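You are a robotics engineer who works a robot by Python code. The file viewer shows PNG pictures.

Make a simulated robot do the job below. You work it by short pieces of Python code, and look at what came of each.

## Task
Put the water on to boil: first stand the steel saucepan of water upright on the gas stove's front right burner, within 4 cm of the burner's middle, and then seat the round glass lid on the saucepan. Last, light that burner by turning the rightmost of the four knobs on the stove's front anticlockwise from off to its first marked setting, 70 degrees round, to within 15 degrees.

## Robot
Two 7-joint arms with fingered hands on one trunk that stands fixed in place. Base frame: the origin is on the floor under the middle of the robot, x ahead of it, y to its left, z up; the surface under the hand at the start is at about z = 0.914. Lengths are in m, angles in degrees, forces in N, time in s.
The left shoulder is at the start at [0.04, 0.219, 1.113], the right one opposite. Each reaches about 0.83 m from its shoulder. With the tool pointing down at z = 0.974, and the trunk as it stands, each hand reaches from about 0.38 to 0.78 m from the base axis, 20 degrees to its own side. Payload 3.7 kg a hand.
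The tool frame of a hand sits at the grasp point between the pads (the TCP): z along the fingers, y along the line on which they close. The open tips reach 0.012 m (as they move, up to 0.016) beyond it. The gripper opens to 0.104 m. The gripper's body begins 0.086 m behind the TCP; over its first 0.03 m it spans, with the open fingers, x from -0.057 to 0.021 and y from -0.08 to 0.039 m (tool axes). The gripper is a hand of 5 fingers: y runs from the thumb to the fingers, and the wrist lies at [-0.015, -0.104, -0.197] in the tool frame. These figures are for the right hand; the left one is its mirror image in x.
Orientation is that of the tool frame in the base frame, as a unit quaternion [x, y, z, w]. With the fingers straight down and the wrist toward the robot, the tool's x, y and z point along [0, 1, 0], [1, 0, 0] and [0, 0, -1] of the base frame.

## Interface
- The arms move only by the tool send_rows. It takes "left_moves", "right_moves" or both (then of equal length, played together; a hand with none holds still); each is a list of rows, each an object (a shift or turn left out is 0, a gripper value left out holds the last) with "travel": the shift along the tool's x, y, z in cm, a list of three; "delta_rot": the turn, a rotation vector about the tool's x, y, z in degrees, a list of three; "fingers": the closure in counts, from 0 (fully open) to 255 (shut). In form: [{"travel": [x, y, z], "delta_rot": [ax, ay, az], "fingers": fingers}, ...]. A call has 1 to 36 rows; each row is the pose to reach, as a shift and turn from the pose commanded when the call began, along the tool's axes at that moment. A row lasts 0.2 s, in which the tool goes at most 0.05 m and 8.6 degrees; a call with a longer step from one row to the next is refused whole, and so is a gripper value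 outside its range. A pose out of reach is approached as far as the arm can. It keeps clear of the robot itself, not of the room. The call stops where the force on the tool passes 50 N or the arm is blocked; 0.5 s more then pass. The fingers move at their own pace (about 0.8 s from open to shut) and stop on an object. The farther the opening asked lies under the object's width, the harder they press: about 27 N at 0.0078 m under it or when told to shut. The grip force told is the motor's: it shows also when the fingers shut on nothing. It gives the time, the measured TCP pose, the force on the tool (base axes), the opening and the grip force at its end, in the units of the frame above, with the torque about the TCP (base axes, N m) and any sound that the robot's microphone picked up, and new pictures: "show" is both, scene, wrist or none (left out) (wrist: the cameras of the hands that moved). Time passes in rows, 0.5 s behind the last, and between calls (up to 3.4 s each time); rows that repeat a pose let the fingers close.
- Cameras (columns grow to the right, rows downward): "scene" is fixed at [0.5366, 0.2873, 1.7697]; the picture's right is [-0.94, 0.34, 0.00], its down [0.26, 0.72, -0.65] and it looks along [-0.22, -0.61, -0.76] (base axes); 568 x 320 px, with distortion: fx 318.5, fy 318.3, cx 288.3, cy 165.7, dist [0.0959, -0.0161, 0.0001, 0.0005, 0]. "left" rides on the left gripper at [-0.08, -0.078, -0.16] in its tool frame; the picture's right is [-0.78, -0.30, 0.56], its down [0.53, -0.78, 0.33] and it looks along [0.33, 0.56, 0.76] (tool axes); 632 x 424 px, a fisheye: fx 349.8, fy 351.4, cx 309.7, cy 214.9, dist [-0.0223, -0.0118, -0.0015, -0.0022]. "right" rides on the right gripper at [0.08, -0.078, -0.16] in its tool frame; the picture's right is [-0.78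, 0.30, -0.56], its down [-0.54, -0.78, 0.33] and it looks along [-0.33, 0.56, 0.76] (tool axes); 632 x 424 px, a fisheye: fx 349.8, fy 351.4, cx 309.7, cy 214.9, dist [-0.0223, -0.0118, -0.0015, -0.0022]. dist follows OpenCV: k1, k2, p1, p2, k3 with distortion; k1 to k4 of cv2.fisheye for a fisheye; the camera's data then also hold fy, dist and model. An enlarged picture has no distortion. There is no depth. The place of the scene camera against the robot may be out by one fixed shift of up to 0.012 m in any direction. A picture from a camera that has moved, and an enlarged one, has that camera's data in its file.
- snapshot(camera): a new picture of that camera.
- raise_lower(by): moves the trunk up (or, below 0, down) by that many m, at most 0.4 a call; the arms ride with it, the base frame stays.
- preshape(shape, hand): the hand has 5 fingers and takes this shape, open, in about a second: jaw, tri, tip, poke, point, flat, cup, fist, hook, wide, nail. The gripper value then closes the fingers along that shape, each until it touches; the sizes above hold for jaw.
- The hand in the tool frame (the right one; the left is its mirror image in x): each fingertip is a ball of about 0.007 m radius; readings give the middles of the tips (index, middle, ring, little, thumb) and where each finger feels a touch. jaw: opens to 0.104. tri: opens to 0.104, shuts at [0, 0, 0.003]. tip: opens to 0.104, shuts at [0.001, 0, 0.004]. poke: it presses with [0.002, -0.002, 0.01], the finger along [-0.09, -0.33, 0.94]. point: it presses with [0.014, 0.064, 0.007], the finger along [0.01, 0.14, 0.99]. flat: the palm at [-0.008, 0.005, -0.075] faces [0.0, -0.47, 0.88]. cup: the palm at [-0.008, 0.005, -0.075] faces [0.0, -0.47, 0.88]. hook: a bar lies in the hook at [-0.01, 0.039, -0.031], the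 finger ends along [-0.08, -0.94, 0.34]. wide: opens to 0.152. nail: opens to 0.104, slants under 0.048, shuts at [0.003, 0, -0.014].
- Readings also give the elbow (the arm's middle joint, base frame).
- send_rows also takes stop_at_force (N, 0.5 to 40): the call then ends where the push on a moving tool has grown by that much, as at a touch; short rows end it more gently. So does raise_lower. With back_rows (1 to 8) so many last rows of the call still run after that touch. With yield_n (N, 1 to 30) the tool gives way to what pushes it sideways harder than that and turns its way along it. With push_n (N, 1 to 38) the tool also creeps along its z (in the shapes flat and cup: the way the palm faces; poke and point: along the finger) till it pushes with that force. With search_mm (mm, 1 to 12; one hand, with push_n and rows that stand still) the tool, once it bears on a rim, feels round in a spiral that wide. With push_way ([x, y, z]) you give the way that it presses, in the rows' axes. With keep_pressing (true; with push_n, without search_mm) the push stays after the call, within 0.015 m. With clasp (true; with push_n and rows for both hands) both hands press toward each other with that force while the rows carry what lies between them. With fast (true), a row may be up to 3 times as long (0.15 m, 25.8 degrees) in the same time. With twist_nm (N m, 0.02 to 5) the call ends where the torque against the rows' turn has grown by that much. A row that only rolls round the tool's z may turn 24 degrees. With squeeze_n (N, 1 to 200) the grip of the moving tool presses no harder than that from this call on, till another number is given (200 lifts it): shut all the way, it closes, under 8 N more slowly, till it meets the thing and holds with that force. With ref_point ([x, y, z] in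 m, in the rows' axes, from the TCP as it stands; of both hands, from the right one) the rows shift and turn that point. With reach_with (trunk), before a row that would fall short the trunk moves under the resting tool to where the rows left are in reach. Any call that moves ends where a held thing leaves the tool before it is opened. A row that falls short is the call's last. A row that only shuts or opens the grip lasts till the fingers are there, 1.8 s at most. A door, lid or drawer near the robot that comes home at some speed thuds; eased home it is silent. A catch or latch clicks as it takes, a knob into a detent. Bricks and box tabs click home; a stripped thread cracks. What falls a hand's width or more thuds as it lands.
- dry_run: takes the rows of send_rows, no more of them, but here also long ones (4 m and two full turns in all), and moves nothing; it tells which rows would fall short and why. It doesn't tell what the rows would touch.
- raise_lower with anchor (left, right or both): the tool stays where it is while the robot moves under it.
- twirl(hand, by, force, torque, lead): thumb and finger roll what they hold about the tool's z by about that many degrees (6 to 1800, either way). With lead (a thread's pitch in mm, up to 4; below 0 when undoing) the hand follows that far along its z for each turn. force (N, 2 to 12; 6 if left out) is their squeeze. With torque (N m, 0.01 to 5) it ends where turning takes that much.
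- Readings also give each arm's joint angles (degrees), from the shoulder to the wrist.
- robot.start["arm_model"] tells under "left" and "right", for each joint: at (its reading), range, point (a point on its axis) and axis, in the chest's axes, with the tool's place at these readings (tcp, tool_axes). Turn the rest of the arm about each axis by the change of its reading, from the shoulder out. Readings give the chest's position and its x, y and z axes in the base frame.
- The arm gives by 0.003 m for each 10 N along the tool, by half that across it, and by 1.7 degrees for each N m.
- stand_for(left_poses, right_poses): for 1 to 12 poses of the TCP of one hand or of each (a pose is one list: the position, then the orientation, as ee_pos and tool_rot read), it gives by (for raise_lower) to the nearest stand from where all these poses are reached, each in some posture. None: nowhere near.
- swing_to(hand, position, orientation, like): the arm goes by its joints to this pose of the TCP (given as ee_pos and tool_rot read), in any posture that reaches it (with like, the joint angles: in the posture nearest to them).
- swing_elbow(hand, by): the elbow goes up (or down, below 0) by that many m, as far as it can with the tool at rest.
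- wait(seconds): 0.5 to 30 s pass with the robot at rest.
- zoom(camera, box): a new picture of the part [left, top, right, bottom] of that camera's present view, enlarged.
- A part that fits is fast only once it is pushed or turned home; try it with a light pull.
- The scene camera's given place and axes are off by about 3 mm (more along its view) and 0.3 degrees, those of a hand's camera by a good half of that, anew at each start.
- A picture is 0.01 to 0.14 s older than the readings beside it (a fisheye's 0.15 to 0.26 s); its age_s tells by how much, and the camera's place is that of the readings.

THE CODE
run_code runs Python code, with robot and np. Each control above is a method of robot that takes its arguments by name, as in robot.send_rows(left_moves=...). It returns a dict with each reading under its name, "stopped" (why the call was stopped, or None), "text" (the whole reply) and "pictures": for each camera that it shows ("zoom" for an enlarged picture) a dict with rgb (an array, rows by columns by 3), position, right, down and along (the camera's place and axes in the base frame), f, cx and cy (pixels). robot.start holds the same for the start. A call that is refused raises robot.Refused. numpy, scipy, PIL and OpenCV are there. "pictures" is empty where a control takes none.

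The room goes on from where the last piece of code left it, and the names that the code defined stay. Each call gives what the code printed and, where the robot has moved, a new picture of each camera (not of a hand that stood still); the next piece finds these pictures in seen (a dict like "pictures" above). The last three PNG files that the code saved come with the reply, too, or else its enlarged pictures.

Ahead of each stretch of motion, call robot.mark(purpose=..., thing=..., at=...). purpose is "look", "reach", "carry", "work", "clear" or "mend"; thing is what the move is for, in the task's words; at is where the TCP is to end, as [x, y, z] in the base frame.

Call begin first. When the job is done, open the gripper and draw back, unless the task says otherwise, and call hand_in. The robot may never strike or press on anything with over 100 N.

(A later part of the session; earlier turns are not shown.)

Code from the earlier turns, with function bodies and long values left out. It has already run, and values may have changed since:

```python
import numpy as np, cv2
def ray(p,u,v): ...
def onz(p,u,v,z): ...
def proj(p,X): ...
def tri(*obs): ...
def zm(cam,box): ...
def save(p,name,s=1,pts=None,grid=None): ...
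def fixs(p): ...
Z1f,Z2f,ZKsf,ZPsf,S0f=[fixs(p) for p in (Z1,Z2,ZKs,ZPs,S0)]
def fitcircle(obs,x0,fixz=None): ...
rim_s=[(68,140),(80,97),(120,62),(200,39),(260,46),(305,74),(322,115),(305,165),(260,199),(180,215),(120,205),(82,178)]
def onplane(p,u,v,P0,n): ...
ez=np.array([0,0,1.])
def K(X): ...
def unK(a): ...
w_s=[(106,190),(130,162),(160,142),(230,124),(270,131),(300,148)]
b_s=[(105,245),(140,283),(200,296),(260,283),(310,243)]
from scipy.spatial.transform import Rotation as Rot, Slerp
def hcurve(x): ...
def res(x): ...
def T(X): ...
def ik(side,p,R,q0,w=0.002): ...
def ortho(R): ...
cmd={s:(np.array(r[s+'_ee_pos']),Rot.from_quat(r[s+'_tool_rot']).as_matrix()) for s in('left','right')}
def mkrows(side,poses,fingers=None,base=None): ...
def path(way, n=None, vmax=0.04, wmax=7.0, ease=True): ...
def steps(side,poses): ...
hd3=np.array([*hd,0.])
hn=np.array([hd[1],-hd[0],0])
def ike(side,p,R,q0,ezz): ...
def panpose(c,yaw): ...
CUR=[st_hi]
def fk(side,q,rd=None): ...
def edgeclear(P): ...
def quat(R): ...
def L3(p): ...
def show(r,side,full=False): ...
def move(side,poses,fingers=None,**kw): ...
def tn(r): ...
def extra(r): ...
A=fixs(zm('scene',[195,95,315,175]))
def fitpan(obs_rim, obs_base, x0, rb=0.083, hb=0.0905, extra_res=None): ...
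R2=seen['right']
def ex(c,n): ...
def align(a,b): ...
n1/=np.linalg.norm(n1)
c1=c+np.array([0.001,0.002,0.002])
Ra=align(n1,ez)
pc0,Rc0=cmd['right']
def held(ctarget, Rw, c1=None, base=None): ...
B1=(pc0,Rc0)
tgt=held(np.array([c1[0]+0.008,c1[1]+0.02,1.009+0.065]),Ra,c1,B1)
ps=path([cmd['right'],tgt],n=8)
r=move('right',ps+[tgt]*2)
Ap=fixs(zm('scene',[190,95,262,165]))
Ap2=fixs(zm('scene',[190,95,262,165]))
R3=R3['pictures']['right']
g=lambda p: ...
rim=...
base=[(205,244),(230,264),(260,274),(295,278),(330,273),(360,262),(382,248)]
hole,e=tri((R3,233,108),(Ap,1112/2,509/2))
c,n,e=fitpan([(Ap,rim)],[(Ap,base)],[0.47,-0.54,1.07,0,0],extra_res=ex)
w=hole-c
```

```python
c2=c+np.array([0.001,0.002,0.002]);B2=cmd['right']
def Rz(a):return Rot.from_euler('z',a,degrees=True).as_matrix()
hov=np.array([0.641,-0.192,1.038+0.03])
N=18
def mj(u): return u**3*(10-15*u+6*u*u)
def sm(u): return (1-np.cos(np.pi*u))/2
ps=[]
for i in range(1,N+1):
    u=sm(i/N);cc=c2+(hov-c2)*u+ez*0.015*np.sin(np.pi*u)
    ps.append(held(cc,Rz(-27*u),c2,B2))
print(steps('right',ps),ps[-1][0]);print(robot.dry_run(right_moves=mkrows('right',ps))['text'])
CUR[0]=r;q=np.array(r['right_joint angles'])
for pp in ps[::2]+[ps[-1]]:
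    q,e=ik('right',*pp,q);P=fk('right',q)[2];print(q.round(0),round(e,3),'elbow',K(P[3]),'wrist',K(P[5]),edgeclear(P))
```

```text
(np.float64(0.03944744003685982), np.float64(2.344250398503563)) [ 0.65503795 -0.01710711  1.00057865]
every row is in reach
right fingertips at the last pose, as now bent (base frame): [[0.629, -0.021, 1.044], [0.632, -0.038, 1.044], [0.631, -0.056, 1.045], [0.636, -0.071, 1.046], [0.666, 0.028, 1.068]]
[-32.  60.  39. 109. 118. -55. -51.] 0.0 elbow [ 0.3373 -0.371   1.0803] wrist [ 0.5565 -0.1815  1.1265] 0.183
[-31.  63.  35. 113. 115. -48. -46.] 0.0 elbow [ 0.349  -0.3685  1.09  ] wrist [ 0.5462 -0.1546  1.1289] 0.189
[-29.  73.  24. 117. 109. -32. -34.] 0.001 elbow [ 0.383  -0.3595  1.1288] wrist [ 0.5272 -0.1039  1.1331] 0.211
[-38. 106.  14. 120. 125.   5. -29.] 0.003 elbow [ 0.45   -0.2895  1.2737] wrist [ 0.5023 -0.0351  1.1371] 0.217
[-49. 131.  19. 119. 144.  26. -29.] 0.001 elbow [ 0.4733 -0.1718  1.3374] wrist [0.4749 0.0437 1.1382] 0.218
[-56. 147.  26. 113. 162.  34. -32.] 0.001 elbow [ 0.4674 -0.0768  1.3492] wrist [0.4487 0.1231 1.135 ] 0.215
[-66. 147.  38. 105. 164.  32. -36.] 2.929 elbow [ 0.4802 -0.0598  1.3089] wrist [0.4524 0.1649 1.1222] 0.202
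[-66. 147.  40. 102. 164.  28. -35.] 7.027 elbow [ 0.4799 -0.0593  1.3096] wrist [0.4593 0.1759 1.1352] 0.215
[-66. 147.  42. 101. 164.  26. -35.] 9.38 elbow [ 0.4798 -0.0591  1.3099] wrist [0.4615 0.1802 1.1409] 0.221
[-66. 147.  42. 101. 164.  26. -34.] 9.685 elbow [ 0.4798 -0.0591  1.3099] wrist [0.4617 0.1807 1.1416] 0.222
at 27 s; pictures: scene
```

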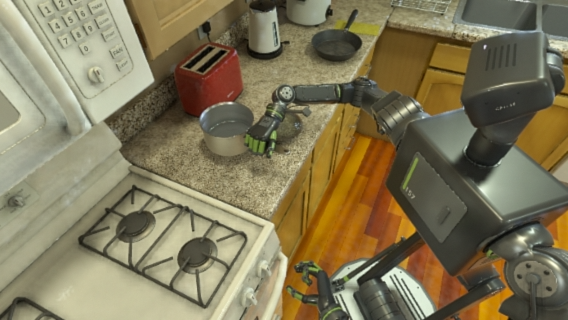

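```python
for zz in (1.08,1.03):
    q=np.array(r['right_joint angles']);print(zz)
    for pp in ps:
        q,e=ike('right',*pp,q,zz);P=fk('right',q)[2];print(q.round(0),round(e,2),K(P[3]),edgeclear(P))
```

```text
1.08
[-32.  60.  39. 109. 118. -55. -51.] 0.0 [ 0.3372 -0.3709  1.08  ] 0.183
[-31.  61.  37. 111. 116. -53. -49.] 0.0 [ 0.3407 -0.3687  1.08  ] 0.183
[-29.  61.  34. 113. 113. -50. -44.] 0.0 [ 0.347  -0.3645  1.08  ] 0.183
[-25.  62.  29. 115. 108. -46. -38.] 0.0 [ 0.3569 -0.3575  1.08  ] 0.183
[-18.  64.  21. 117. 100. -42. -29.] 0.0 [ 0.3708 -0.3465  1.08  ] 0.181
[ -9.  65.  10. 119.  89. -39. -17.] 0.0 [ 0.3886 -0.3302  1.08  ] 0.176
[  4.  65.  -4. 120.  76. -37.  -2.] 0.0 [ 0.409  -0.3075  1.08  ] 0.169
[ 19.  64. -20. 120.  62. -37.  13.] 0.0 [ 0.43  -0.278  1.08 ] 0.163
[ 33.  60. -35. 119.  49. -39.  27.] 0.0 [ 0.4486 -0.2428  1.08  ] 0.161
[ 43.  55. -46. 117.  38. -42.  37.] 0.0 [ 0.4626 -0.2039  1.08  ] 0.16
[ 50.  49. -54. 113.  31. -45.  45.] 0.0 [ 0.4708 -0.1644  1.08  ] 0.16
[ 55.  43. -59. 108.  25. -48.  51.] 0.0 [ 0.4734 -0.1266  1.08  ] 0.16
[ 58.  38. -63. 104.  21. -50.  55.] 0.0 [ 0.4715 -0.0926  1.08  ] 0.16
[ 60.  33. -65.  99.  19. -51.  57.] 0.0 [ 0.4666 -0.0636  1.08  ] 0.16
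[ 61.  28. -66.  95.  16. -52.  59.] 0.0 [ 0.4605 -0.0404  1.08  ] 0.16
[ 62.  25. -67.  91.  15. -52.  60.] 0.0 [ 0.4547 -0.0236  1.08  ] 0.16
[ 62.  23. -67.  89.  14. -52.  61.] 0.0 [ 0.4506 -0.0133  1.08  ] 0.16
[ 62.  23. -67.  88.  14. -52.  61.] 0.0 [ 0.4491 -0.0099  1.08  ] 0.161
1.03
[-20.  51.  38. 109. 108. -66. -46.] 0.0 [ 0.3301 -0.3413  1.03  ] 0.153
[-19.  52.  36. 111. 106. -64. -44.] 0.0 [ 0.3327 -0.3395  1.03  ] 0.153
[-18.  52.  33. 113. 103. -61. -40.] 0.0 [ 0.3377 -0.336   1.03  ] 0.153
[-15.  53.  29. 115.  99. -58. -35.] 0.0 [ 0.3458 -0.3298  1.03  ] 0.152
[-10.  54.  22. 117.  93. -54. -27.] 0.0 [ 0.3575 -0.32    1.03  ] 0.149
[ -4.  54.  14. 119.  84. -50. -18.] 0.0 [ 0.3727 -0.3053  1.03  ] 0.142
[  4.  54.   3. 120.  74. -48.  -7.] 0.0 [ 0.3906 -0.2845  1.03  ] 0.132
[ 14.  53.  -9. 120.  62. -47.   5.] 0.0 [ 0.4089 -0.2573  1.03  ] 0.123
[ 24.  50. -20. 119.  51. -48.  15.] 0.0 [ 0.4252 -0.2246  1.03  ] 0.116
[ 32.  46. -30. 117.  41. -50.  25.] 0.0 [ 0.437  -0.1882  1.03  ] 0.113
[ 38.  41. -38. 113.  33. -51.  32.] 0.0 [ 0.4434 -0.1509  1.03  ] 0.112
[ 43.  36. -43. 108.  27. -53.  37.] 0.0 [ 0.4444 -0.1151  1.03  ] 0.112
[ 46.  31. -46. 104.  22. -54.  40.] 0.0 [ 0.4411 -0.0826  1.03  ] 0.112
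[ 49.  26. -49.  99.  18. -55.  43.] 0.0 [ 0.4348 -0.0547  1.03  ] 0.114
[ 50.  22. -50.  95.  15. -55.  44.] 0.0 [ 0.4272 -0.0322  1.03  ] 0.116
[ 51.  19. -50.  91.  12. -55.  45.] 0.0 [ 0.4202 -0.0156  1.03  ] 0.118
[ 51.  17. -50.  89.  11. -55.  45.] 0.0 [ 0.4152 -0.0055  1.03  ] 0.12
[ 51.  16. -50.  88.  11. -55.  45.] 0.0 [ 0.4134 -0.0021  1.03  ] 0.121
at 27 s; pictures: none, as the robot has not moved
```

```python
N=24;ps=[]
for i in range(1,N+1):
    u=sm(i/N);cc=c2+(hov-c2)*u+ez*0.015*np.sin(np.pi*u)
    ps.append(held(cc,Rz(-27*u),c2,B2))
robot.mark(purpose='carry',thing='steel saucepan',at=L3(ps[-1][0]-ez*0.03))
r=move('right',ps);show(r,'right');print(tn(r));extra(r)
Ap=fixs(zm('scene',[135,180,275,300]))
circ=lambda c,rad:[np.array(c)+rad*np.array([np.cos(a),np.sin(a),0]) for a in np.linspace(0,6.28,60)]
save(Ap,'a.png',2,grid=50,pts=circ(hov,0.0884))
```

```text
right t 32.8 stopped None pos [ 0.654  -0.0171  1.0025] K [0.4745 0.4504 1.0025] err mm [-1.   0.   1.9] deg [-0.   0.2  0.1]
  F [-0.3, 0.3, -9.1] T [1.38, -0.13, 0.06] gap 0.0018 grip 26.9 q [46.7, 12.1, -41.4, 89.0, 9.0, -56.8, 36.9] elbowK [ 3.9090e-01 -1.0000e-04  1.0074e+00]
[[0.008, -0.033, -0.04], [-0.01, -0.035, -0.041], [-0.026, -0.039, -0.042], [-0.043, -0.037, -0.044], [0.047, 0.015, -0.066]]
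['right_touch: [[0.0075, -0.0015, -0.0564], [-0.0099, -0.002, -0.0569], [-0.0262, -0.0045, -0.0598], [-0.0429, -0.0038, -0.0608], [0.0332, 0.0087, -0.0626]]', "right joints allow a turn about the tool's z of: [80.0, -120.0]"]
at 33 s; pictures: scene, right, a.png
```

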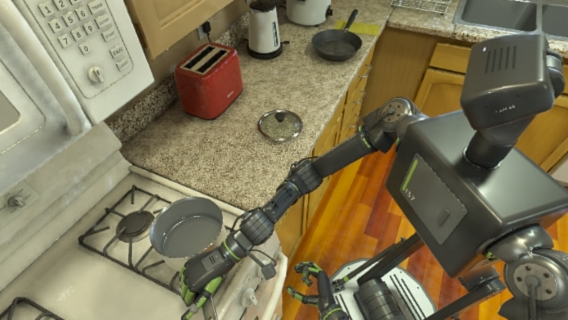

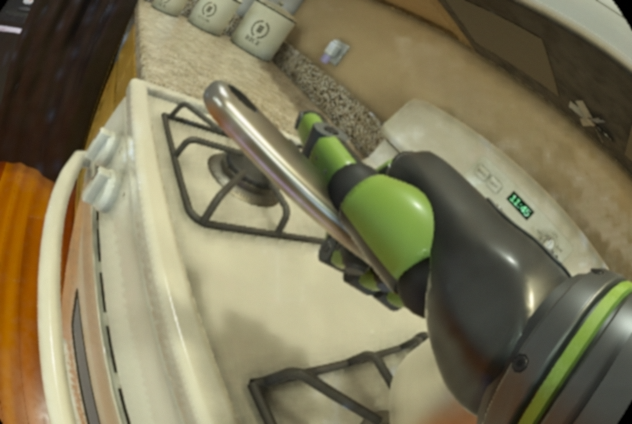

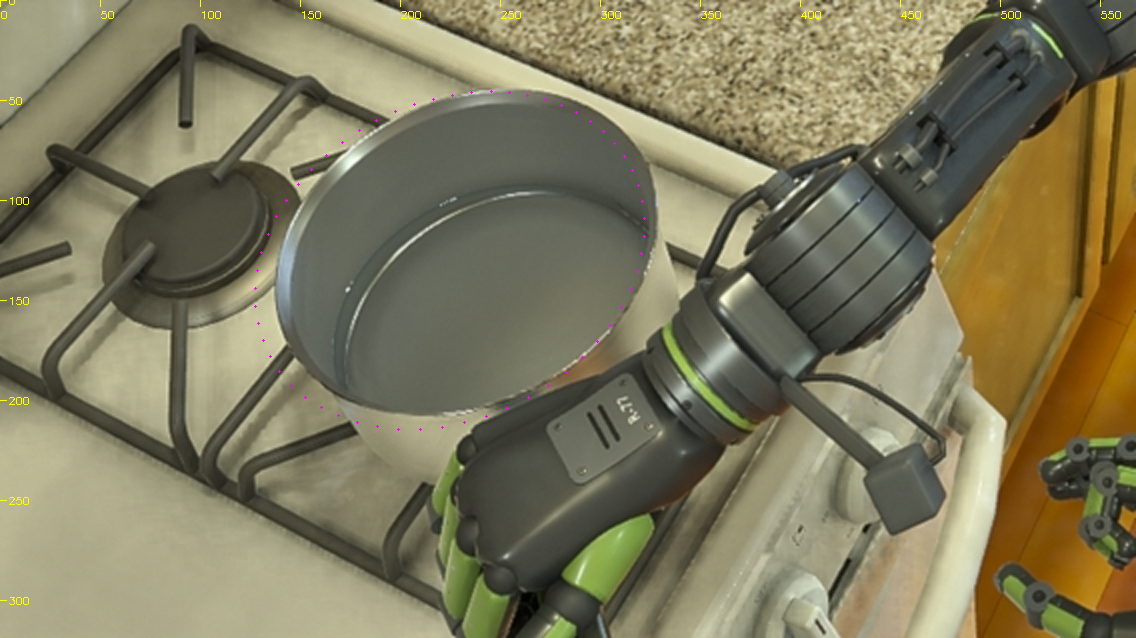

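```python
R4=seen['right']
Aq=fixs(zm('scene',[170,275,250,320]));
rim=[(138,145),(145,113),(170,79),(205,55),(250,44),(290,53),(318,77),(329,110),(322,140),(300,170),(265,197),(220,208),(180,202),(150,180)]
inner=[(170,170),(175,140),(195,118),(225,102),(262,95),(295,101),(320,116)]
save(Aq,'a.png',2,grid=50);save(R4,'b.png',2,grid=50)
c,n,e=fitpan([(Ap,rim)],[(Ap,inner)],[0.64,-0.19,1.07,0,0],rb=0.0825,hb=0.0835);print(c,n,e)
c_,n_,e=fitpan([(ZPsf,rim_s)],[(ZPsf,w_s)],[0.47,-0.54,1.01,0,0],rb=0.0825,hb=0.0835);print('rest',c_,n_,e)
```

```text
[ 0.63570599 -0.20630141  1.04721166] [-0.04131571  0.0092123   0.99910367] 0.003816811738339407
rest [ 0.47170873 -0.54110745  1.00904113] [0.0042919  0.00286803 0.99998668] 0.0015760674556784815
at 33 s; pictures: a.png, b.png
```

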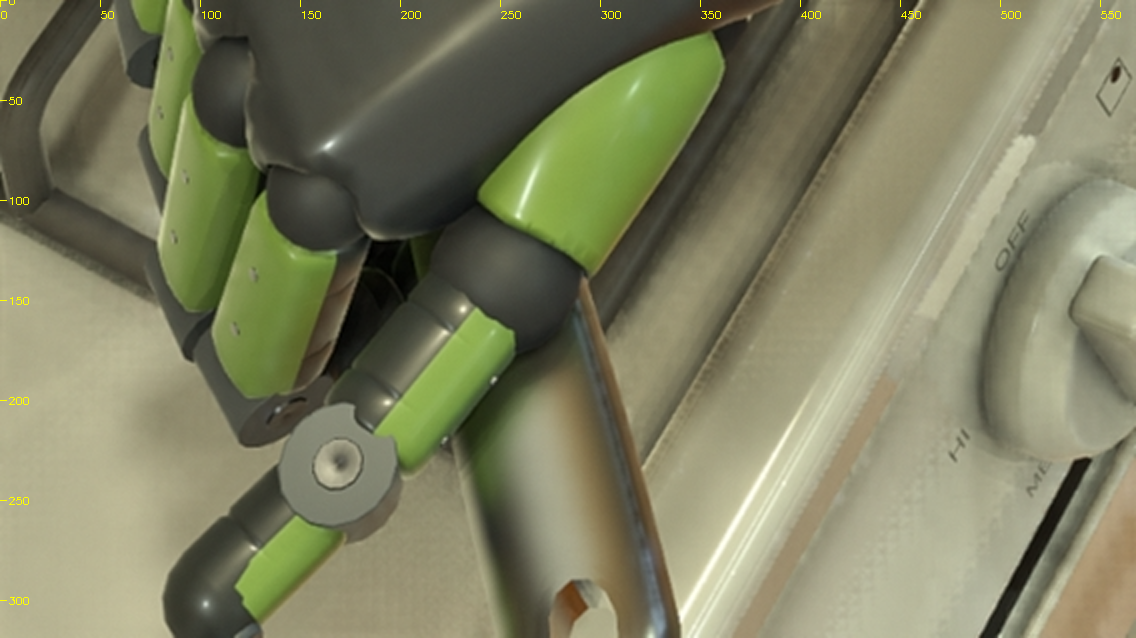

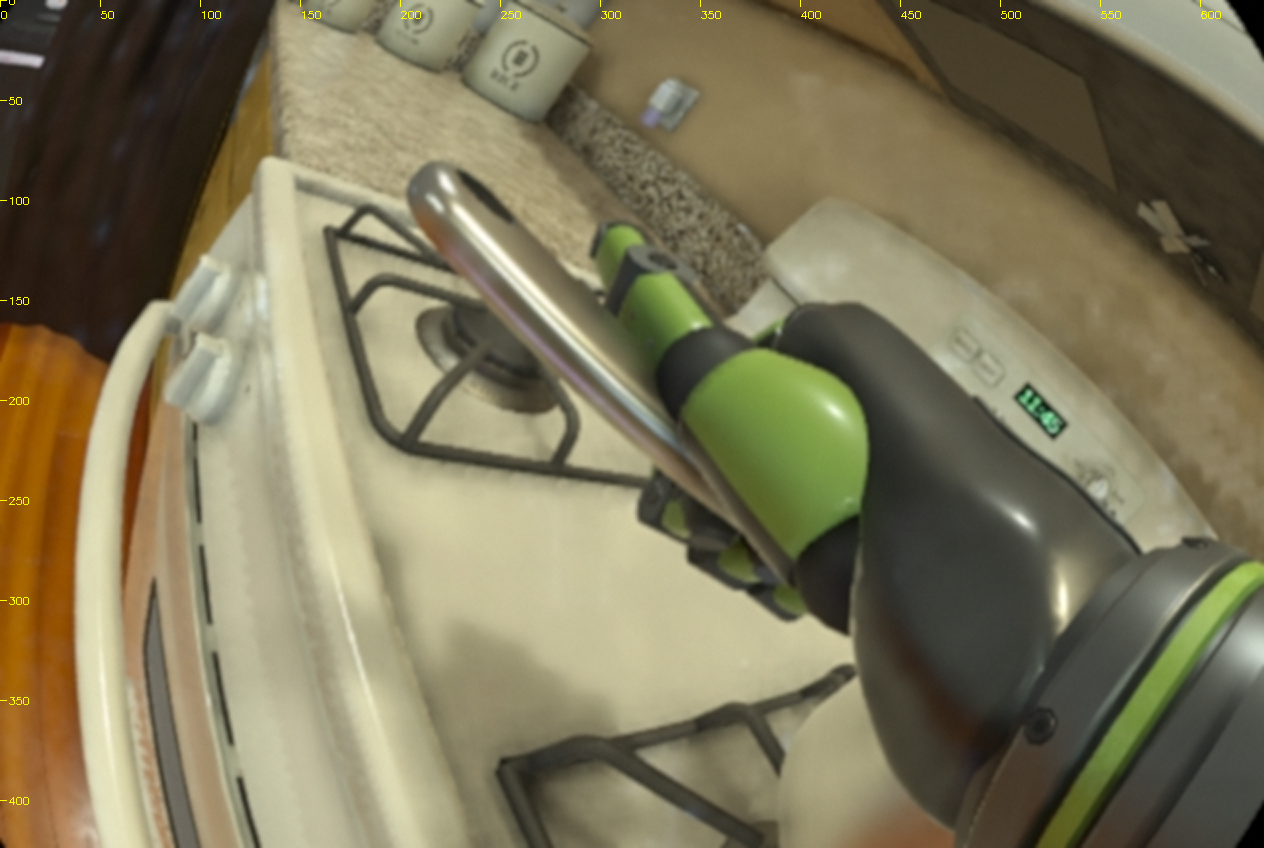

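```python
hn_,e=tri((R4,256,110),(Aq,292,290));print('hole near',hn_,e)
Ab=fixs(zm('scene',[145,192,230,262]))
def ex2(c,n):
    w=hn_-c;h=w@n;return [2*(h-0.0045),2*(np.linalg.norm(w-h*n)-0.236)]
c,n,e=fitpan([(Ap,rim)],[(Ap,inner)],[0.64,-0.19,1.07,0,0],rb=0.0825,hb=0.0835,extra_res=ex2);print(c,n,e)
c,n,e=fitpan([(Ap,rim)],[],[0.64,-0.19,1.07,-0.02,-0.05],extra_res=ex2);print(c,n,e)
def circ3(c,n,rad):
    Q=align(ez,n);return [c+Q@np.array([rad*np.cos(a),rad*np.sin(a),0]) for a in np.linspace(0,6.28,70)]
save(Ab,'a.png',2,grid=50,pts=circ3(c,n,0.0884)+circ3(c-n*0.0835,n,0.0825))
```

```text
hole near [0.6133 0.0416 1.0771] [0.0019, 0.0019]
[ 0.63288455 -0.19379461  1.0678557 ] [-0.03926993 -0.021621    0.9989947 ] 0.004539015331832416
[ 0.63341109 -0.19409125  1.06540755] [ 0.01649791 -0.02992575  0.99941596] 0.0021990880460274753
at 33 s; pictures: a.png
```

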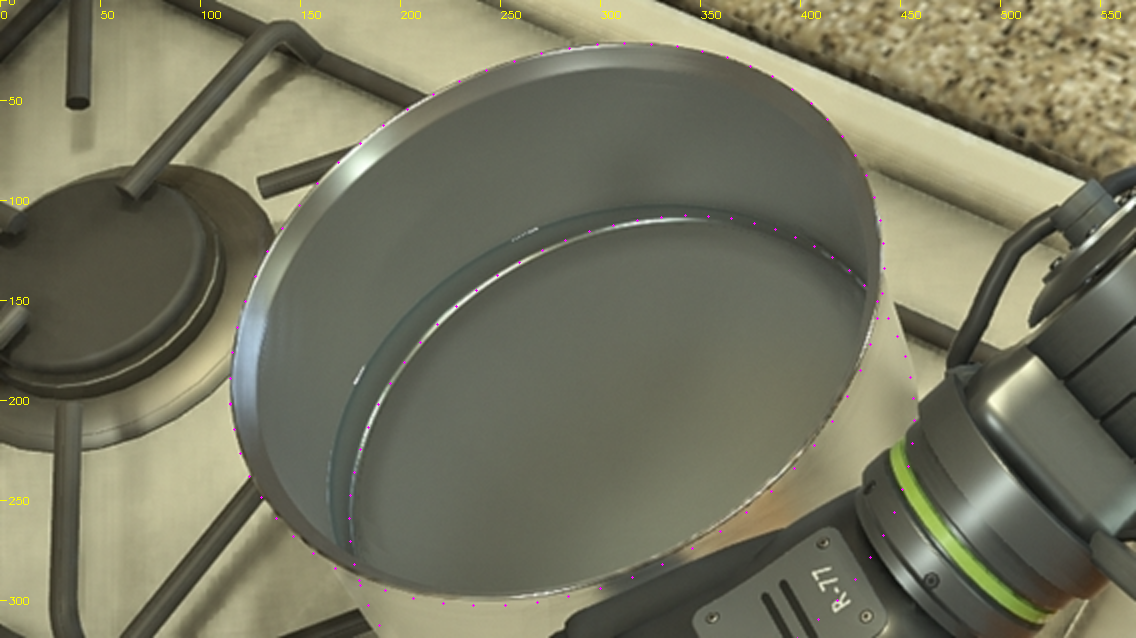

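```python
c3=np.array([0.6335,-0.1935,1.066]);B3=cmd['right'];Ra=align(np.array([0.0,-0.022,1.0])/np.hypot(1,0.022),ez)
w1=held(np.array([0.641,-0.192,1.050]),Ra,c3,B3);w2=held(np.array([0.641,-0.192,1.030]),Ra,c3,B3)
ps=path([B3,w1],n=4,ease=False)+path([w1,w2],n=8,ease=False)
r=move('right',ps,stop_at_force=5);show(r,'right');print(tn(r));extra(r);print('rim z est',1.030+r['right_ee_pos'][2]-w2[0][2]-0.0019)
Ab=fixs(zm('scene',[145,192,240,272]));save(Ab,'a.png',2,grid=50,pts=circ([0.641,-0.192,1.038],0.0884))
```

```text
STOP stopped in row 12 (right hand): the force on the tool changed by as much as was asked; the commanded pose now lies on the row's line, as far along as the tool got
right t 35.9 stopped stopped in row 12 (right hand): the force on the tool changed by as much as was asked; the commanded pose now lies on the row's line, as far along as the tool got pos [ 0.6633 -0.0158  0.9641] K [0.4802 0.4579 0.9641] err mm [0. 0. 0.] deg [0. 0. 0.]
  F [-0.2, -0.2, -8.2] T [1.17, -0.22, 0.04] gap 0.0009 grip 27.0 q [44.9, 11.2, -42.7, 84.3, 5.8, -52.2, 36.8] elbowK [0.3811 0.003  1.0015]
[[0.007, -0.036, -0.04], [-0.01, -0.038, -0.042], [-0.027, -0.042, -0.044], [-0.044, -0.039, -0.047], [0.047, 0.015, -0.066]]
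['right_touch: [[0.0065, -0.0046, -0.0562], [-0.009, -0.0038, -0.0598], [-0.0269, -0.0069, -0.0629], [-0.0425, -0.0046, -0.065], [0.0335, 0.0103, -0.0626]]', "right joints allow a turn about the tool's z of: [70.0, -110.0]", "stopped in row 12 (right hand): the force on the tool changed by as much as was asked; the commanded pose now lies on the row's line, as far along as the tool got"]
rim z est 1.031485228620752
at 36 s; pictures: scene, right, a.png
```

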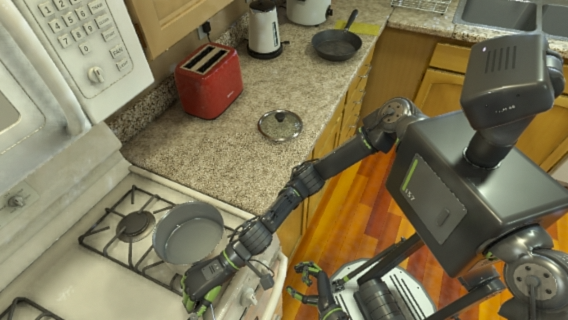

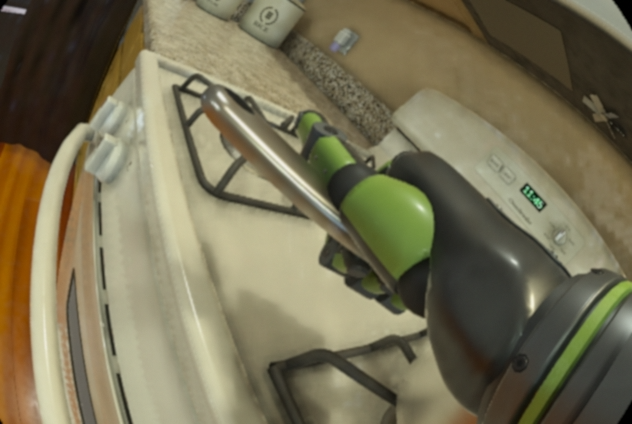

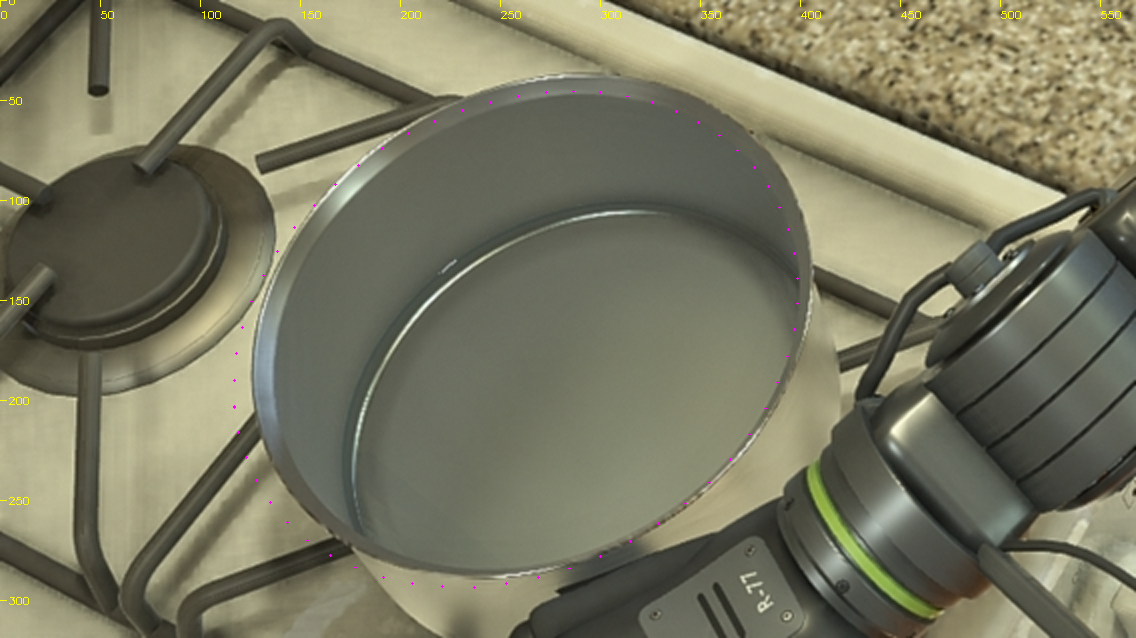

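```python
rim=[(126,185),(133,145),(160,102),(200,66),(245,44),(295,36),(345,48),(385,80),(406,140),(397,185),(365,230),(315,270),(250,289),(195,283),(155,258),(132,222)]
inner=[(178,245),(180,215),(192,185),(215,155),(250,127),(285,110),(320,105),(355,112),(385,128)]
R5=seen['right'];Aq=fixs(zm('scene',[170,275,250,320]))
c,n,e=fitpan([(Ab,rim)],[(Ab,inner)],[0.64,-0.19,1.04,0,0],rb=0.0825,hb=0.0835);print(c,n,e)
c,n,e=fitpan([(Ab,rim)],[],[0.64,-0.19,1.04,0,0]);print(c,n,e)
save(Aq,'a.png',2,grid=50);save(R5,'b.png',2,grid=50)
```

```text
[ 0.63509652 -0.1917352   1.04249099] [0.03498434 0.01702646 0.99924281] 0.0012325809607256072
[ 0.63563151 -0.19408059  1.03872431] [0.03232561 0.03569155 0.99883991] 0.0010475051643992206
at 36 s; pictures: a.png, b.png
```

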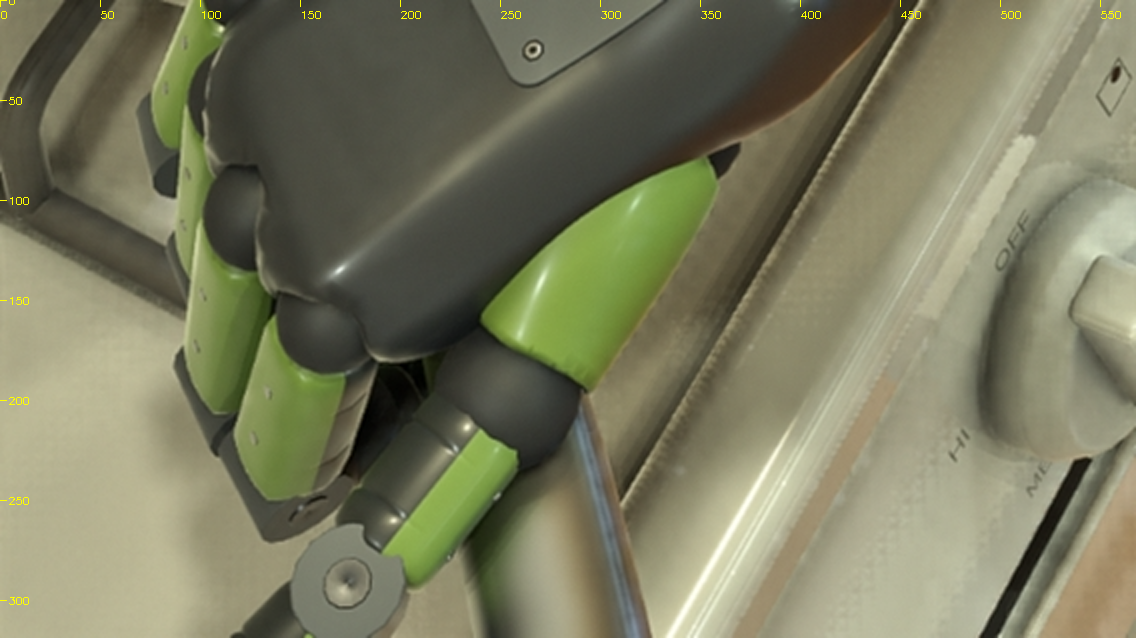

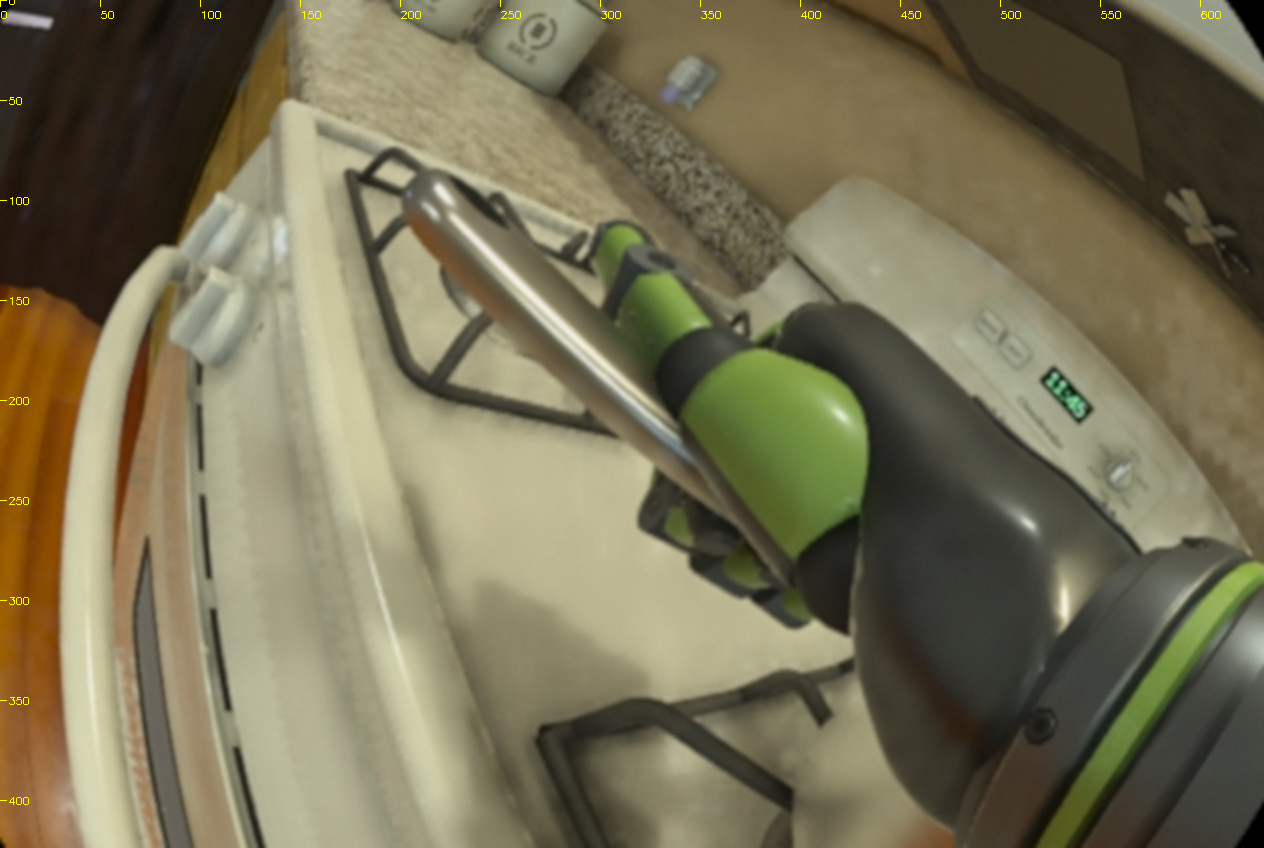

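```python
c4=np.array([0.635,-0.192,1.0425]);B4=cmd['right'];nn=np.array([0.034,0.022,1]);Ra=align(nn/np.linalg.norm(nn),ez)
w1=held(np.array([0.639,-0.192,1.041]),Ra,c4,B4);w2=held(np.array([0.639,-0.192,1.033]),Ra,c4,B4)
ps=path([B4,w1],n=3,ease=False)+path([w1,w2],n=6,ease=False)
r=move('right',ps,stop_at_force=7);show(r,'right');print(tn(r));extra(r)
Ab=fixs(zm('scene',[145,192,240,272]));save(Ab,'a.png',2,grid=50,pts=circ([0.641,-0.192,1.038],0.0884))
```

```text
right t 38.2 stopped None pos [ 0.6681 -0.015   0.9641] K [0.483  0.4618 0.9641] err mm [-1.8 -0.9  4.6] deg [ 0.3 -0.3  0.1]
  F [-0.1, 2.4, -1.9] T [0.8, -0.13, 0.02] gap 0.0001 grip 27.2 q [44.3, 10.7, -42.3, 82.7, 4.1, -48.8, 37.6] elbowK [0.3794 0.0021 0.9996]
[[0.007, -0.036, -0.04], [-0.01, -0.04, -0.043], [-0.026, -0.044, -0.044], [-0.043, -0.041, -0.048], [0.048, 0.015, -0.066]]
['right_touch: [[0.0072, -0.0055, -0.0577], [-0.0094, -0.0055, -0.062], [-0.0256, -0.0068, -0.0665], [-0.0429, -0.0053, -0.0688], [0.0326, 0.0087, -0.0627]]', "right joints allow a turn about the tool's z of: [60.0, -40.0]"]
at 38 s; pictures: scene, right, a.png
```

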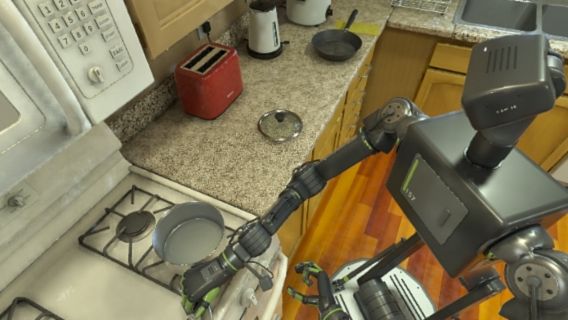

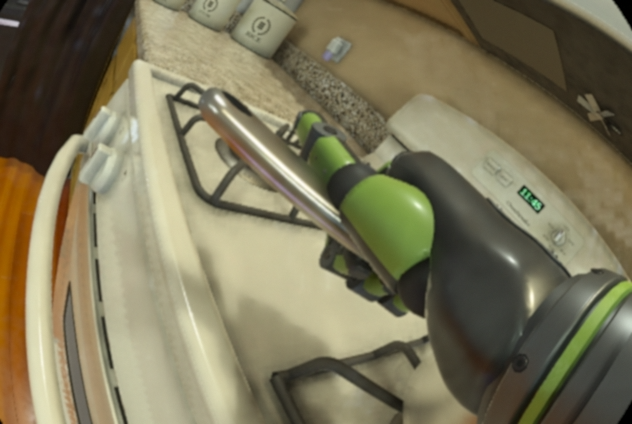

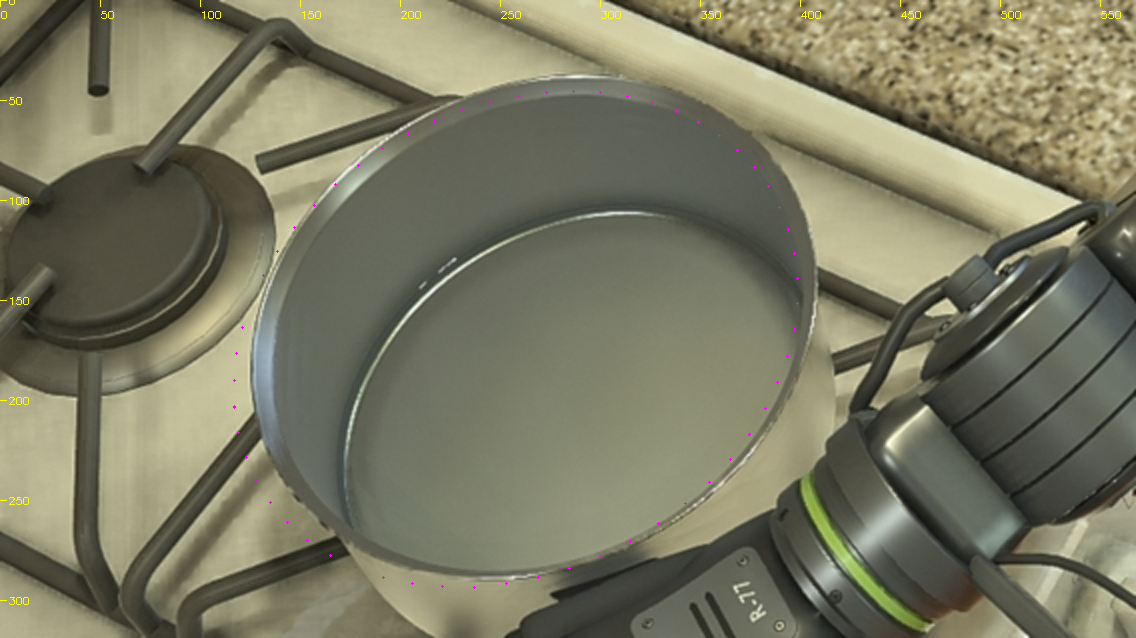

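```python
pm=np.array(r['right_ee_pos']);Rm=Rot.from_quat(r['right_tool_rot']).as_matrix()
print('thumb contact',pm+Rm@np.array([0.0326,0.0087,-0.0627]),'little',pm+Rm@np.array([-0.0429,-0.0053,-0.0688]))
p0,R0_=cmd['right']
robot.mark(purpose='clear',thing='steel saucepan',at=L3(p0+ez*0.10))
dz=[0.002,0.004,0.005,0.006,0.007,0.008,0.009,0.010,0.011,0.011]
r=move('right',[(p0+ez*z,R0_) for z in dz],fingers=[240,225,210,190,165,135,100,60,20,0]);show(r,'right');print(tn(r));extra(r)
Ab=fixs(zm('scene',[145,192,260,320]));save(Ab,'a.png',2,grid=50,pts=circ([0.641,-0.192,1.038],0.0884))
```

```text
thumb contact [0.63719575 0.00683212 1.02441605] little [ 0.64112026 -0.06980135  1.01768028]
right t 41.1 stopped None pos [ 0.6698 -0.0161  0.9738] K [0.485  0.4622 0.9738] err mm [-0.1 -2.   3.3] deg [-0.1  0.6  0.5]
  F [0.6, -2.2, 2.4] T [0.14, 0.11, 0.02] gap 0.0401 grip 0.1 q [44.9, 10.8, -41.6, 83.3, 5.2, -49.5, 37.3] elbowK [0.3779 0.0056 0.9999]
[[0.008, 0.017, -0.032], [-0.011, 0.025, -0.03], [-0.029, 0.015, -0.031], [-0.047, -0.001, -0.036], [0.05, 0.015, -0.062]]
['right_touch: [-, -, -, -, [0.0322, 0.0, -0.0629]]', "right joints allow a turn about the tool's z of: [60.0, -110.0]"]
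at 41 s; pictures: scene, right, a.png
```

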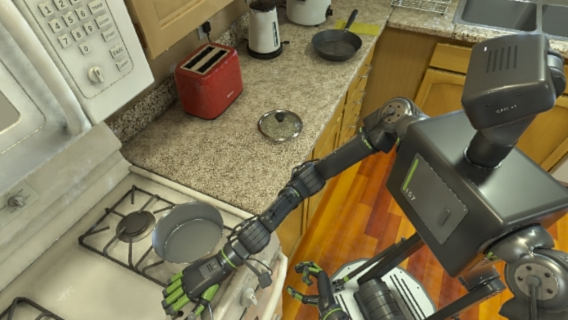

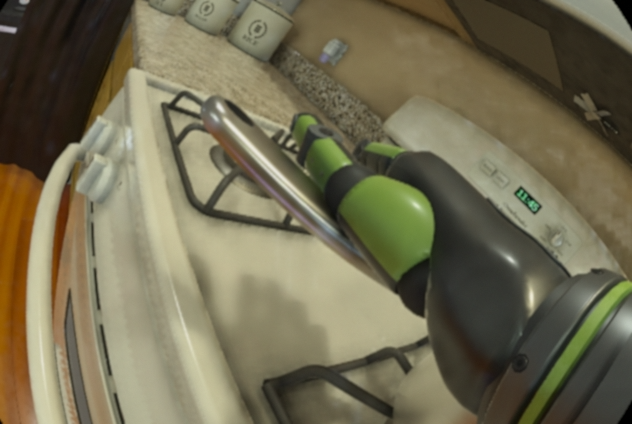

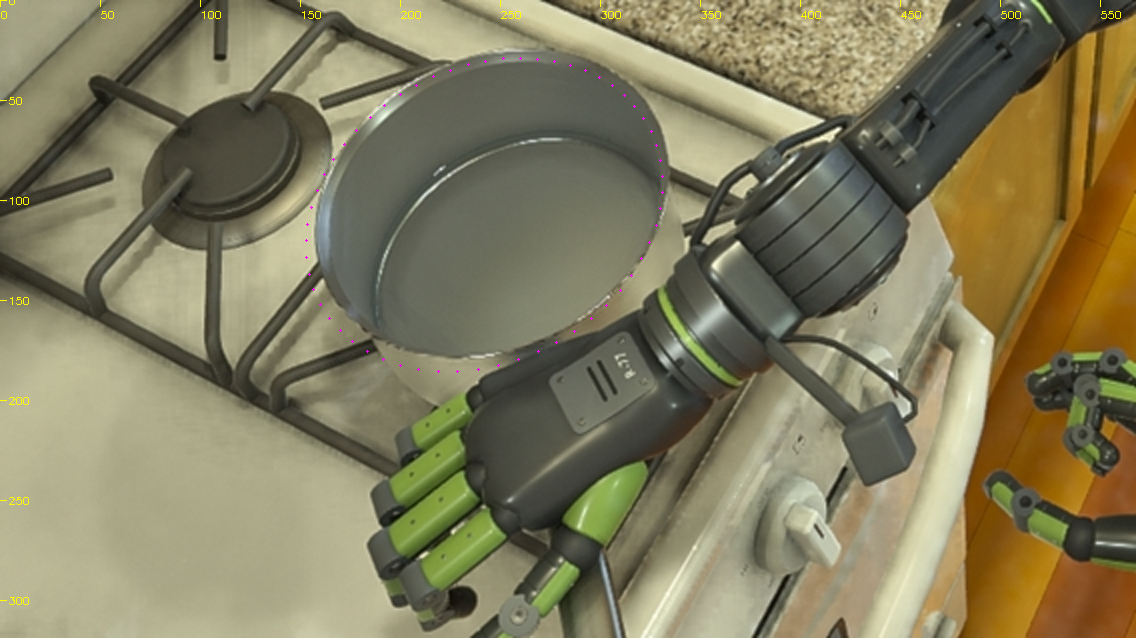

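```python
def Rdown(psi):
    y=np.array([np.cos(np.radians(psi)),np.sin(np.radians(psi)),0]);z=-ez;return np.stack([np.cross(y,z),y,z],1)
lk=np.array([0.2478,-0.6183,0.0])
p0,R0_=cmd['right']
Rl=Rdown(-15)
sl=Slerp([0,1],Rot.from_matrix([R0_,Rl]))
way=[(p0,R0_),(p0+np.array([0,0.002,0.03]),R0_),(p0+np.array([-0.005,0.004,0.085]),R0_),(np.array([0.56,-0.15,1.125]),sl(0.3).as_matrix()),(np.array([0.36,-0.47,1.11]),sl(0.8).as_matrix()),(lk+ez*1.045,Rl)]
ps=[(p0+ez*0.003,R0_),(p0+ez*0.008,R0_)]+path([(p0+ez*0.008,R0_)]+way[1:],vmax=0.044)
print(len(ps),steps('right',ps));print(robot.dry_run(right_moves=mkrows('right',ps))['text'])
CUR[0]=r
for zz in (1.0,1.1):
    q=np.array(r['right_joint angles']);print(zz)
    for pp in ps[::3]+[ps[-1],(lk+ez*0.96,Rl)]:
        q,e=ike('right',*pp,q,zz+0.3*(pp[0][2]-0.97));P=fk('right',q)[2];print(q.round(0),round(e,2),K(P[3]),edgeclear(P),K(pp[0]))
```

```text
27 (np.float64(0.053220344573519894), np.float64(2.885309778654751))
every row is in reach
right fingertips at the last pose, as now bent (base frame): [[0.28, -0.622, 1.058], [0.279, -0.64, 1.052], [0.268, -0.657, 1.058], [0.254, -0.672, 1.071], [0.305, -0.586, 1.084]]
1.0
[ 45.  10. -42.  82.   5. -49.  37.] 0.0 [0.3785 0.0083 1.0011] 0.117 [0.4837 0.4637 0.9735]
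[ 47.  10. -41.  84.   6. -52.  35.] 0.0 [0.3812 0.0139 1.0072] 0.12 [0.4826 0.4648 0.9942]
[ 52.   8. -36.  89.  10. -65.  31.] 0.0 [0.3865 0.0354 1.0292] 0.133 [0.4762 0.4575 1.0674]
[ 53.  21. -29. 111.  22. -89.  34.] 0.0 [ 0.4321 -0.0222  1.0453] 0.129 [0.4944 0.3319 1.121 ]
[  46.   36.  -15.  124.   35. -100.   34.] 0.0 [ 0.4522 -0.1091  1.0462] 0.127 [0.5203 0.2036 1.1241]
[  32.   48.    8.  128.   50. -104.   28.] 0.0 [ 0.4408 -0.2008  1.0449] 0.127 [0.5521 0.0765 1.1198]
[  13.   53.   37.  124.   60. -108.   16.] 0.0 [ 0.4076 -0.2697  1.0426] 0.135 [ 0.5816 -0.0499  1.1122]
[  -5.   53.   61.  115.   63. -108.   -1.] 0.0 [ 0.364  -0.3145  1.0348] 0.152 [ 0.6015 -0.1711  1.086 ]
[ -12.   49.   71.  107.   60. -107.  -14.] 0.0 [ 0.3378 -0.3275  1.0245] 0.163 [ 0.6109 -0.2475  1.0518]
[ -12.   49.   72.  105.   59. -107.  -16.] 0.0 [ 0.335  -0.3277  1.0225] 0.164 [ 0.6124 -0.262   1.045 ]
[-21.  40.  68. 104.  59. -92. -20.] 0.0 [ 0.2838 -0.3342  0.997 ] 0.162 [ 0.6124 -0.262   0.96  ]
1.1
[ 67.  23. -79.  82.   9. -46.  73.] 0.0 [ 0.4532 -0.0021  1.101 ] 0.169 [0.4837 0.4637 0.9735]
[ 69.  23. -77.  84.  12. -47.  70.] 0.0 [ 4.5510e-01 -8.0000e-04  1.1072e+00] 0.187 [0.4826 0.4648 0.9942]
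[ 73.  23. -70.  89.  21. -57.  62.] 0.0 [0.461  0.0029 1.1292] 0.209 [0.4762 0.4575 1.0674]
[ 72.  39. -59. 111.  35. -76.  58.] 0.0 [ 0.4894 -0.0804  1.1453] 0.225 [0.4944 0.3319 1.121 ]
[ 64.  57. -44. 124.  48. -82.  54.] 0.0 [ 0.4863 -0.1871  1.1462] 0.226 [0.5203 0.2036 1.1241]
[ 31.  74.  -6. 128.  62. -81.  44.] 0.0 [ 0.442  -0.2939  1.145 ] 0.226 [0.5521 0.0765 1.1198]
[-33.  72.  62. 124.  74. -81.  27.] 0.0 [ 0.375  -0.3668  1.1425] 0.239 [ 0.5816 -0.0499  1.1122]
[-54.  62.  83. 115.  80. -80.   8.] 0.0 [ 0.3112 -0.4039  1.1348] 0.263 [ 0.6015 -0.1711  1.086 ]
[-57.  56.  84. 107.  81. -78.  -4.] 0.0 [ 0.2802 -0.4134  1.1245] 0.265 [ 0.6109 -0.2475  1.0518]
[-57.  55.  84. 105.  81. -78.  -6.] 0.0 [ 0.276  -0.4141  1.1225] 0.263 [ 0.6124 -0.262   1.045 ]
[-54.  50.  70. 104.  76. -67. -10.] 0.0 [ 0.2548 -0.4112  1.097 ] 0.218 [ 0.6124 -0.262   0.96  ]
at 41 s; pictures: scene
```

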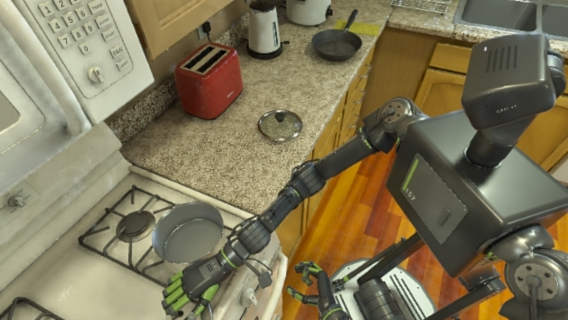

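```python
robot.mark(purpose='clear',thing='steel saucepan',at=L3(way[2][0]))
ps=[(p0+np.array([0,0.0004*k,z]),R0_) for k,z in enumerate((0.003,0.008,0.018,0.035,0.055,0.072,0.082))]
r=move('right',ps);show(r,'right');extra(r)
assert r['stopped'] is None
ps=path([cmd['right']]+way[3:],vmax=0.039);print(len(ps),steps('right',ps))
robot.mark(purpose='reach',thing='round glass lid',at=L3(lk+ez*0.96))
r=move('right',ps);show(r,'right')
assert r['stopped'] is None
r=robot.preshape(shape='tri',hand='right');show(r,'right');print(r['right_fingertips'])
Ab=fixs(zm('scene',[145,192,240,272]));save(Ab,'a.png',2,grid=50,pts=circ([0.641,-0.192,1.038],0.0884))
```

```text
right t 43.0 stopped None pos [ 0.6693 -0.0116  1.0561] K [0.4815 0.4651 1.0561] err mm [-0.6  0.1  3.6] deg [-0.3  0.4  0.4]
  F [0.4, 0.5, 0.3] T [0.03, -0.02, 0.01] gap 0.0401 grip 0.1 q [52.3, 9.7, -39.5, 87.4, 10.4, -60.1, 34.5] elbowK [0.3932 0.0275 1.033 ]
["right joints allow a turn about the tool's z of: [80.0, -110.0]"]
26 (np.float64(0.03854941909118053), np.float64(2.49123665810812))
right t 48.6 stopped None pos [ 0.2458 -0.6203  1.0425] K [ 0.6124 -0.2648  1.0425] err mm [-2.  -2.  -2.5] deg [0.1 0.5 0.3]
  F [-0.2, 0.2, 0.1] T [0.0, 0.01, 0.02] gap 0.0401 grip 0.0 q [-22.6, 50.9, 74.8, 105.3, 65.5, -100.6, -12.4] elbowK [ 0.321  -0.3574  1.0387]
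right t 49.5 stopped None pos [ 0.2459 -0.6202  1.0425] K [ 0.6124 -0.2647  1.0425] err mm [-1.9 -1.9 -2.5] deg [-0.1  0.5  0.2]
  F [-0.1, -0.2, 1.4] T [-0.06, 0.01, 0.0] gap 0.0968 grip 0.1 q [-22.6, 50.9, 74.8, 105.4, 65.5, -100.6, -12.4] elbowK [ 0.321  -0.3574  1.0387]
[[0.0087, 0.0563, 0.0035], [-0.0081, 0.0572, 0.0033], [-0.0252, -0.0069, -0.0531], [-0.0371, -0.0079, -0.0581], [0.0063, -0.0526, 0.0036]]
at 50 s; pictures: scene, right, a.png
```

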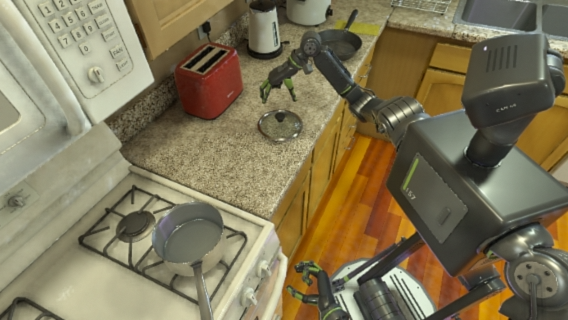

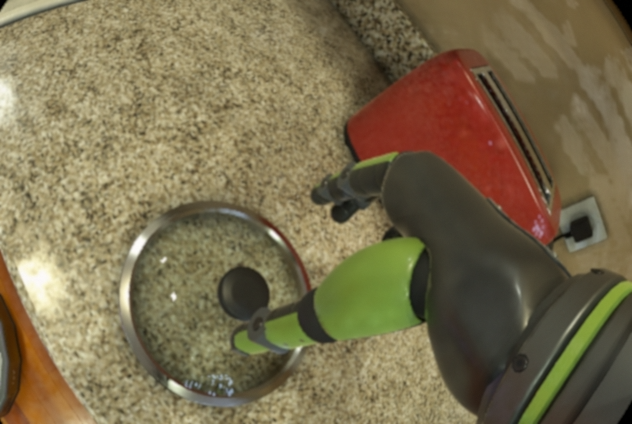

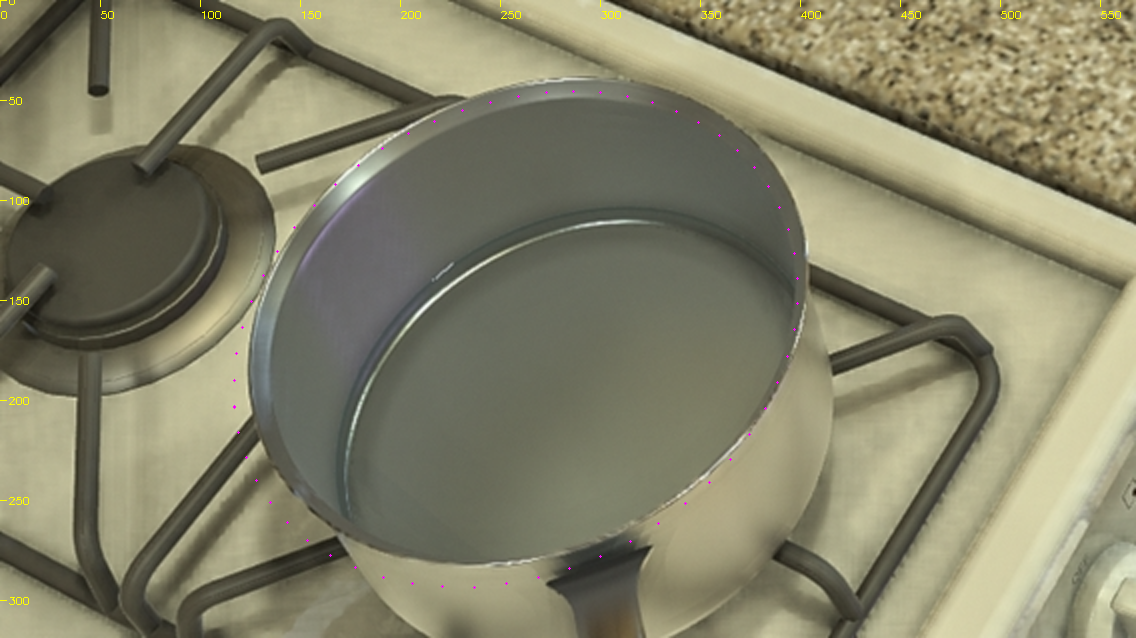

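```python
def meas(r,side): return (np.array(r[side+'_ee_pos']),Rot.from_quat(r[side+'_tool_rot']).as_matrix())
cmd['right']=meas(r,'right')
rim=[(124,180),(131,143),(158,102),(200,66),(245,45),(295,38),(345,50),(383,80),(404,135),(396,178),(362,226),(310,265),(250,283),(195,278),(153,254),(130,218)]
inner=[(173,245),(176,210),(190,182),(213,156),(248,130),(283,115),(318,110),(355,116),(385,133)]
c,n,e=fitpan([(Ab,rim)],[(Ab,inner)],[0.64,-0.19,1.04,0,0],rb=0.0825,hb=0.0835);print(c,n,e)
print(fitcircle([(Ab,rim)],[0.64,-0.19,1.038,0.088],fixz=1.038))
ZL2=zm('right',[105,185,325,420]);save(ZL2,'a.png',2,grid=50,pts=circ([0.2475,-0.6195,0.9217],0.0908)+circ([0.2478,-0.6183,0.966],0.0217))
```

```text
[ 0.63644572 -0.19603769  1.03917996] [ 0.00971126 -0.01722856  0.99980441] 0.0012335333128492554
(array([ 0.6366, -0.1966,  2.2753,  0.0879]), np.float64(0.0012))
at 50 s; pictures: a.png
```

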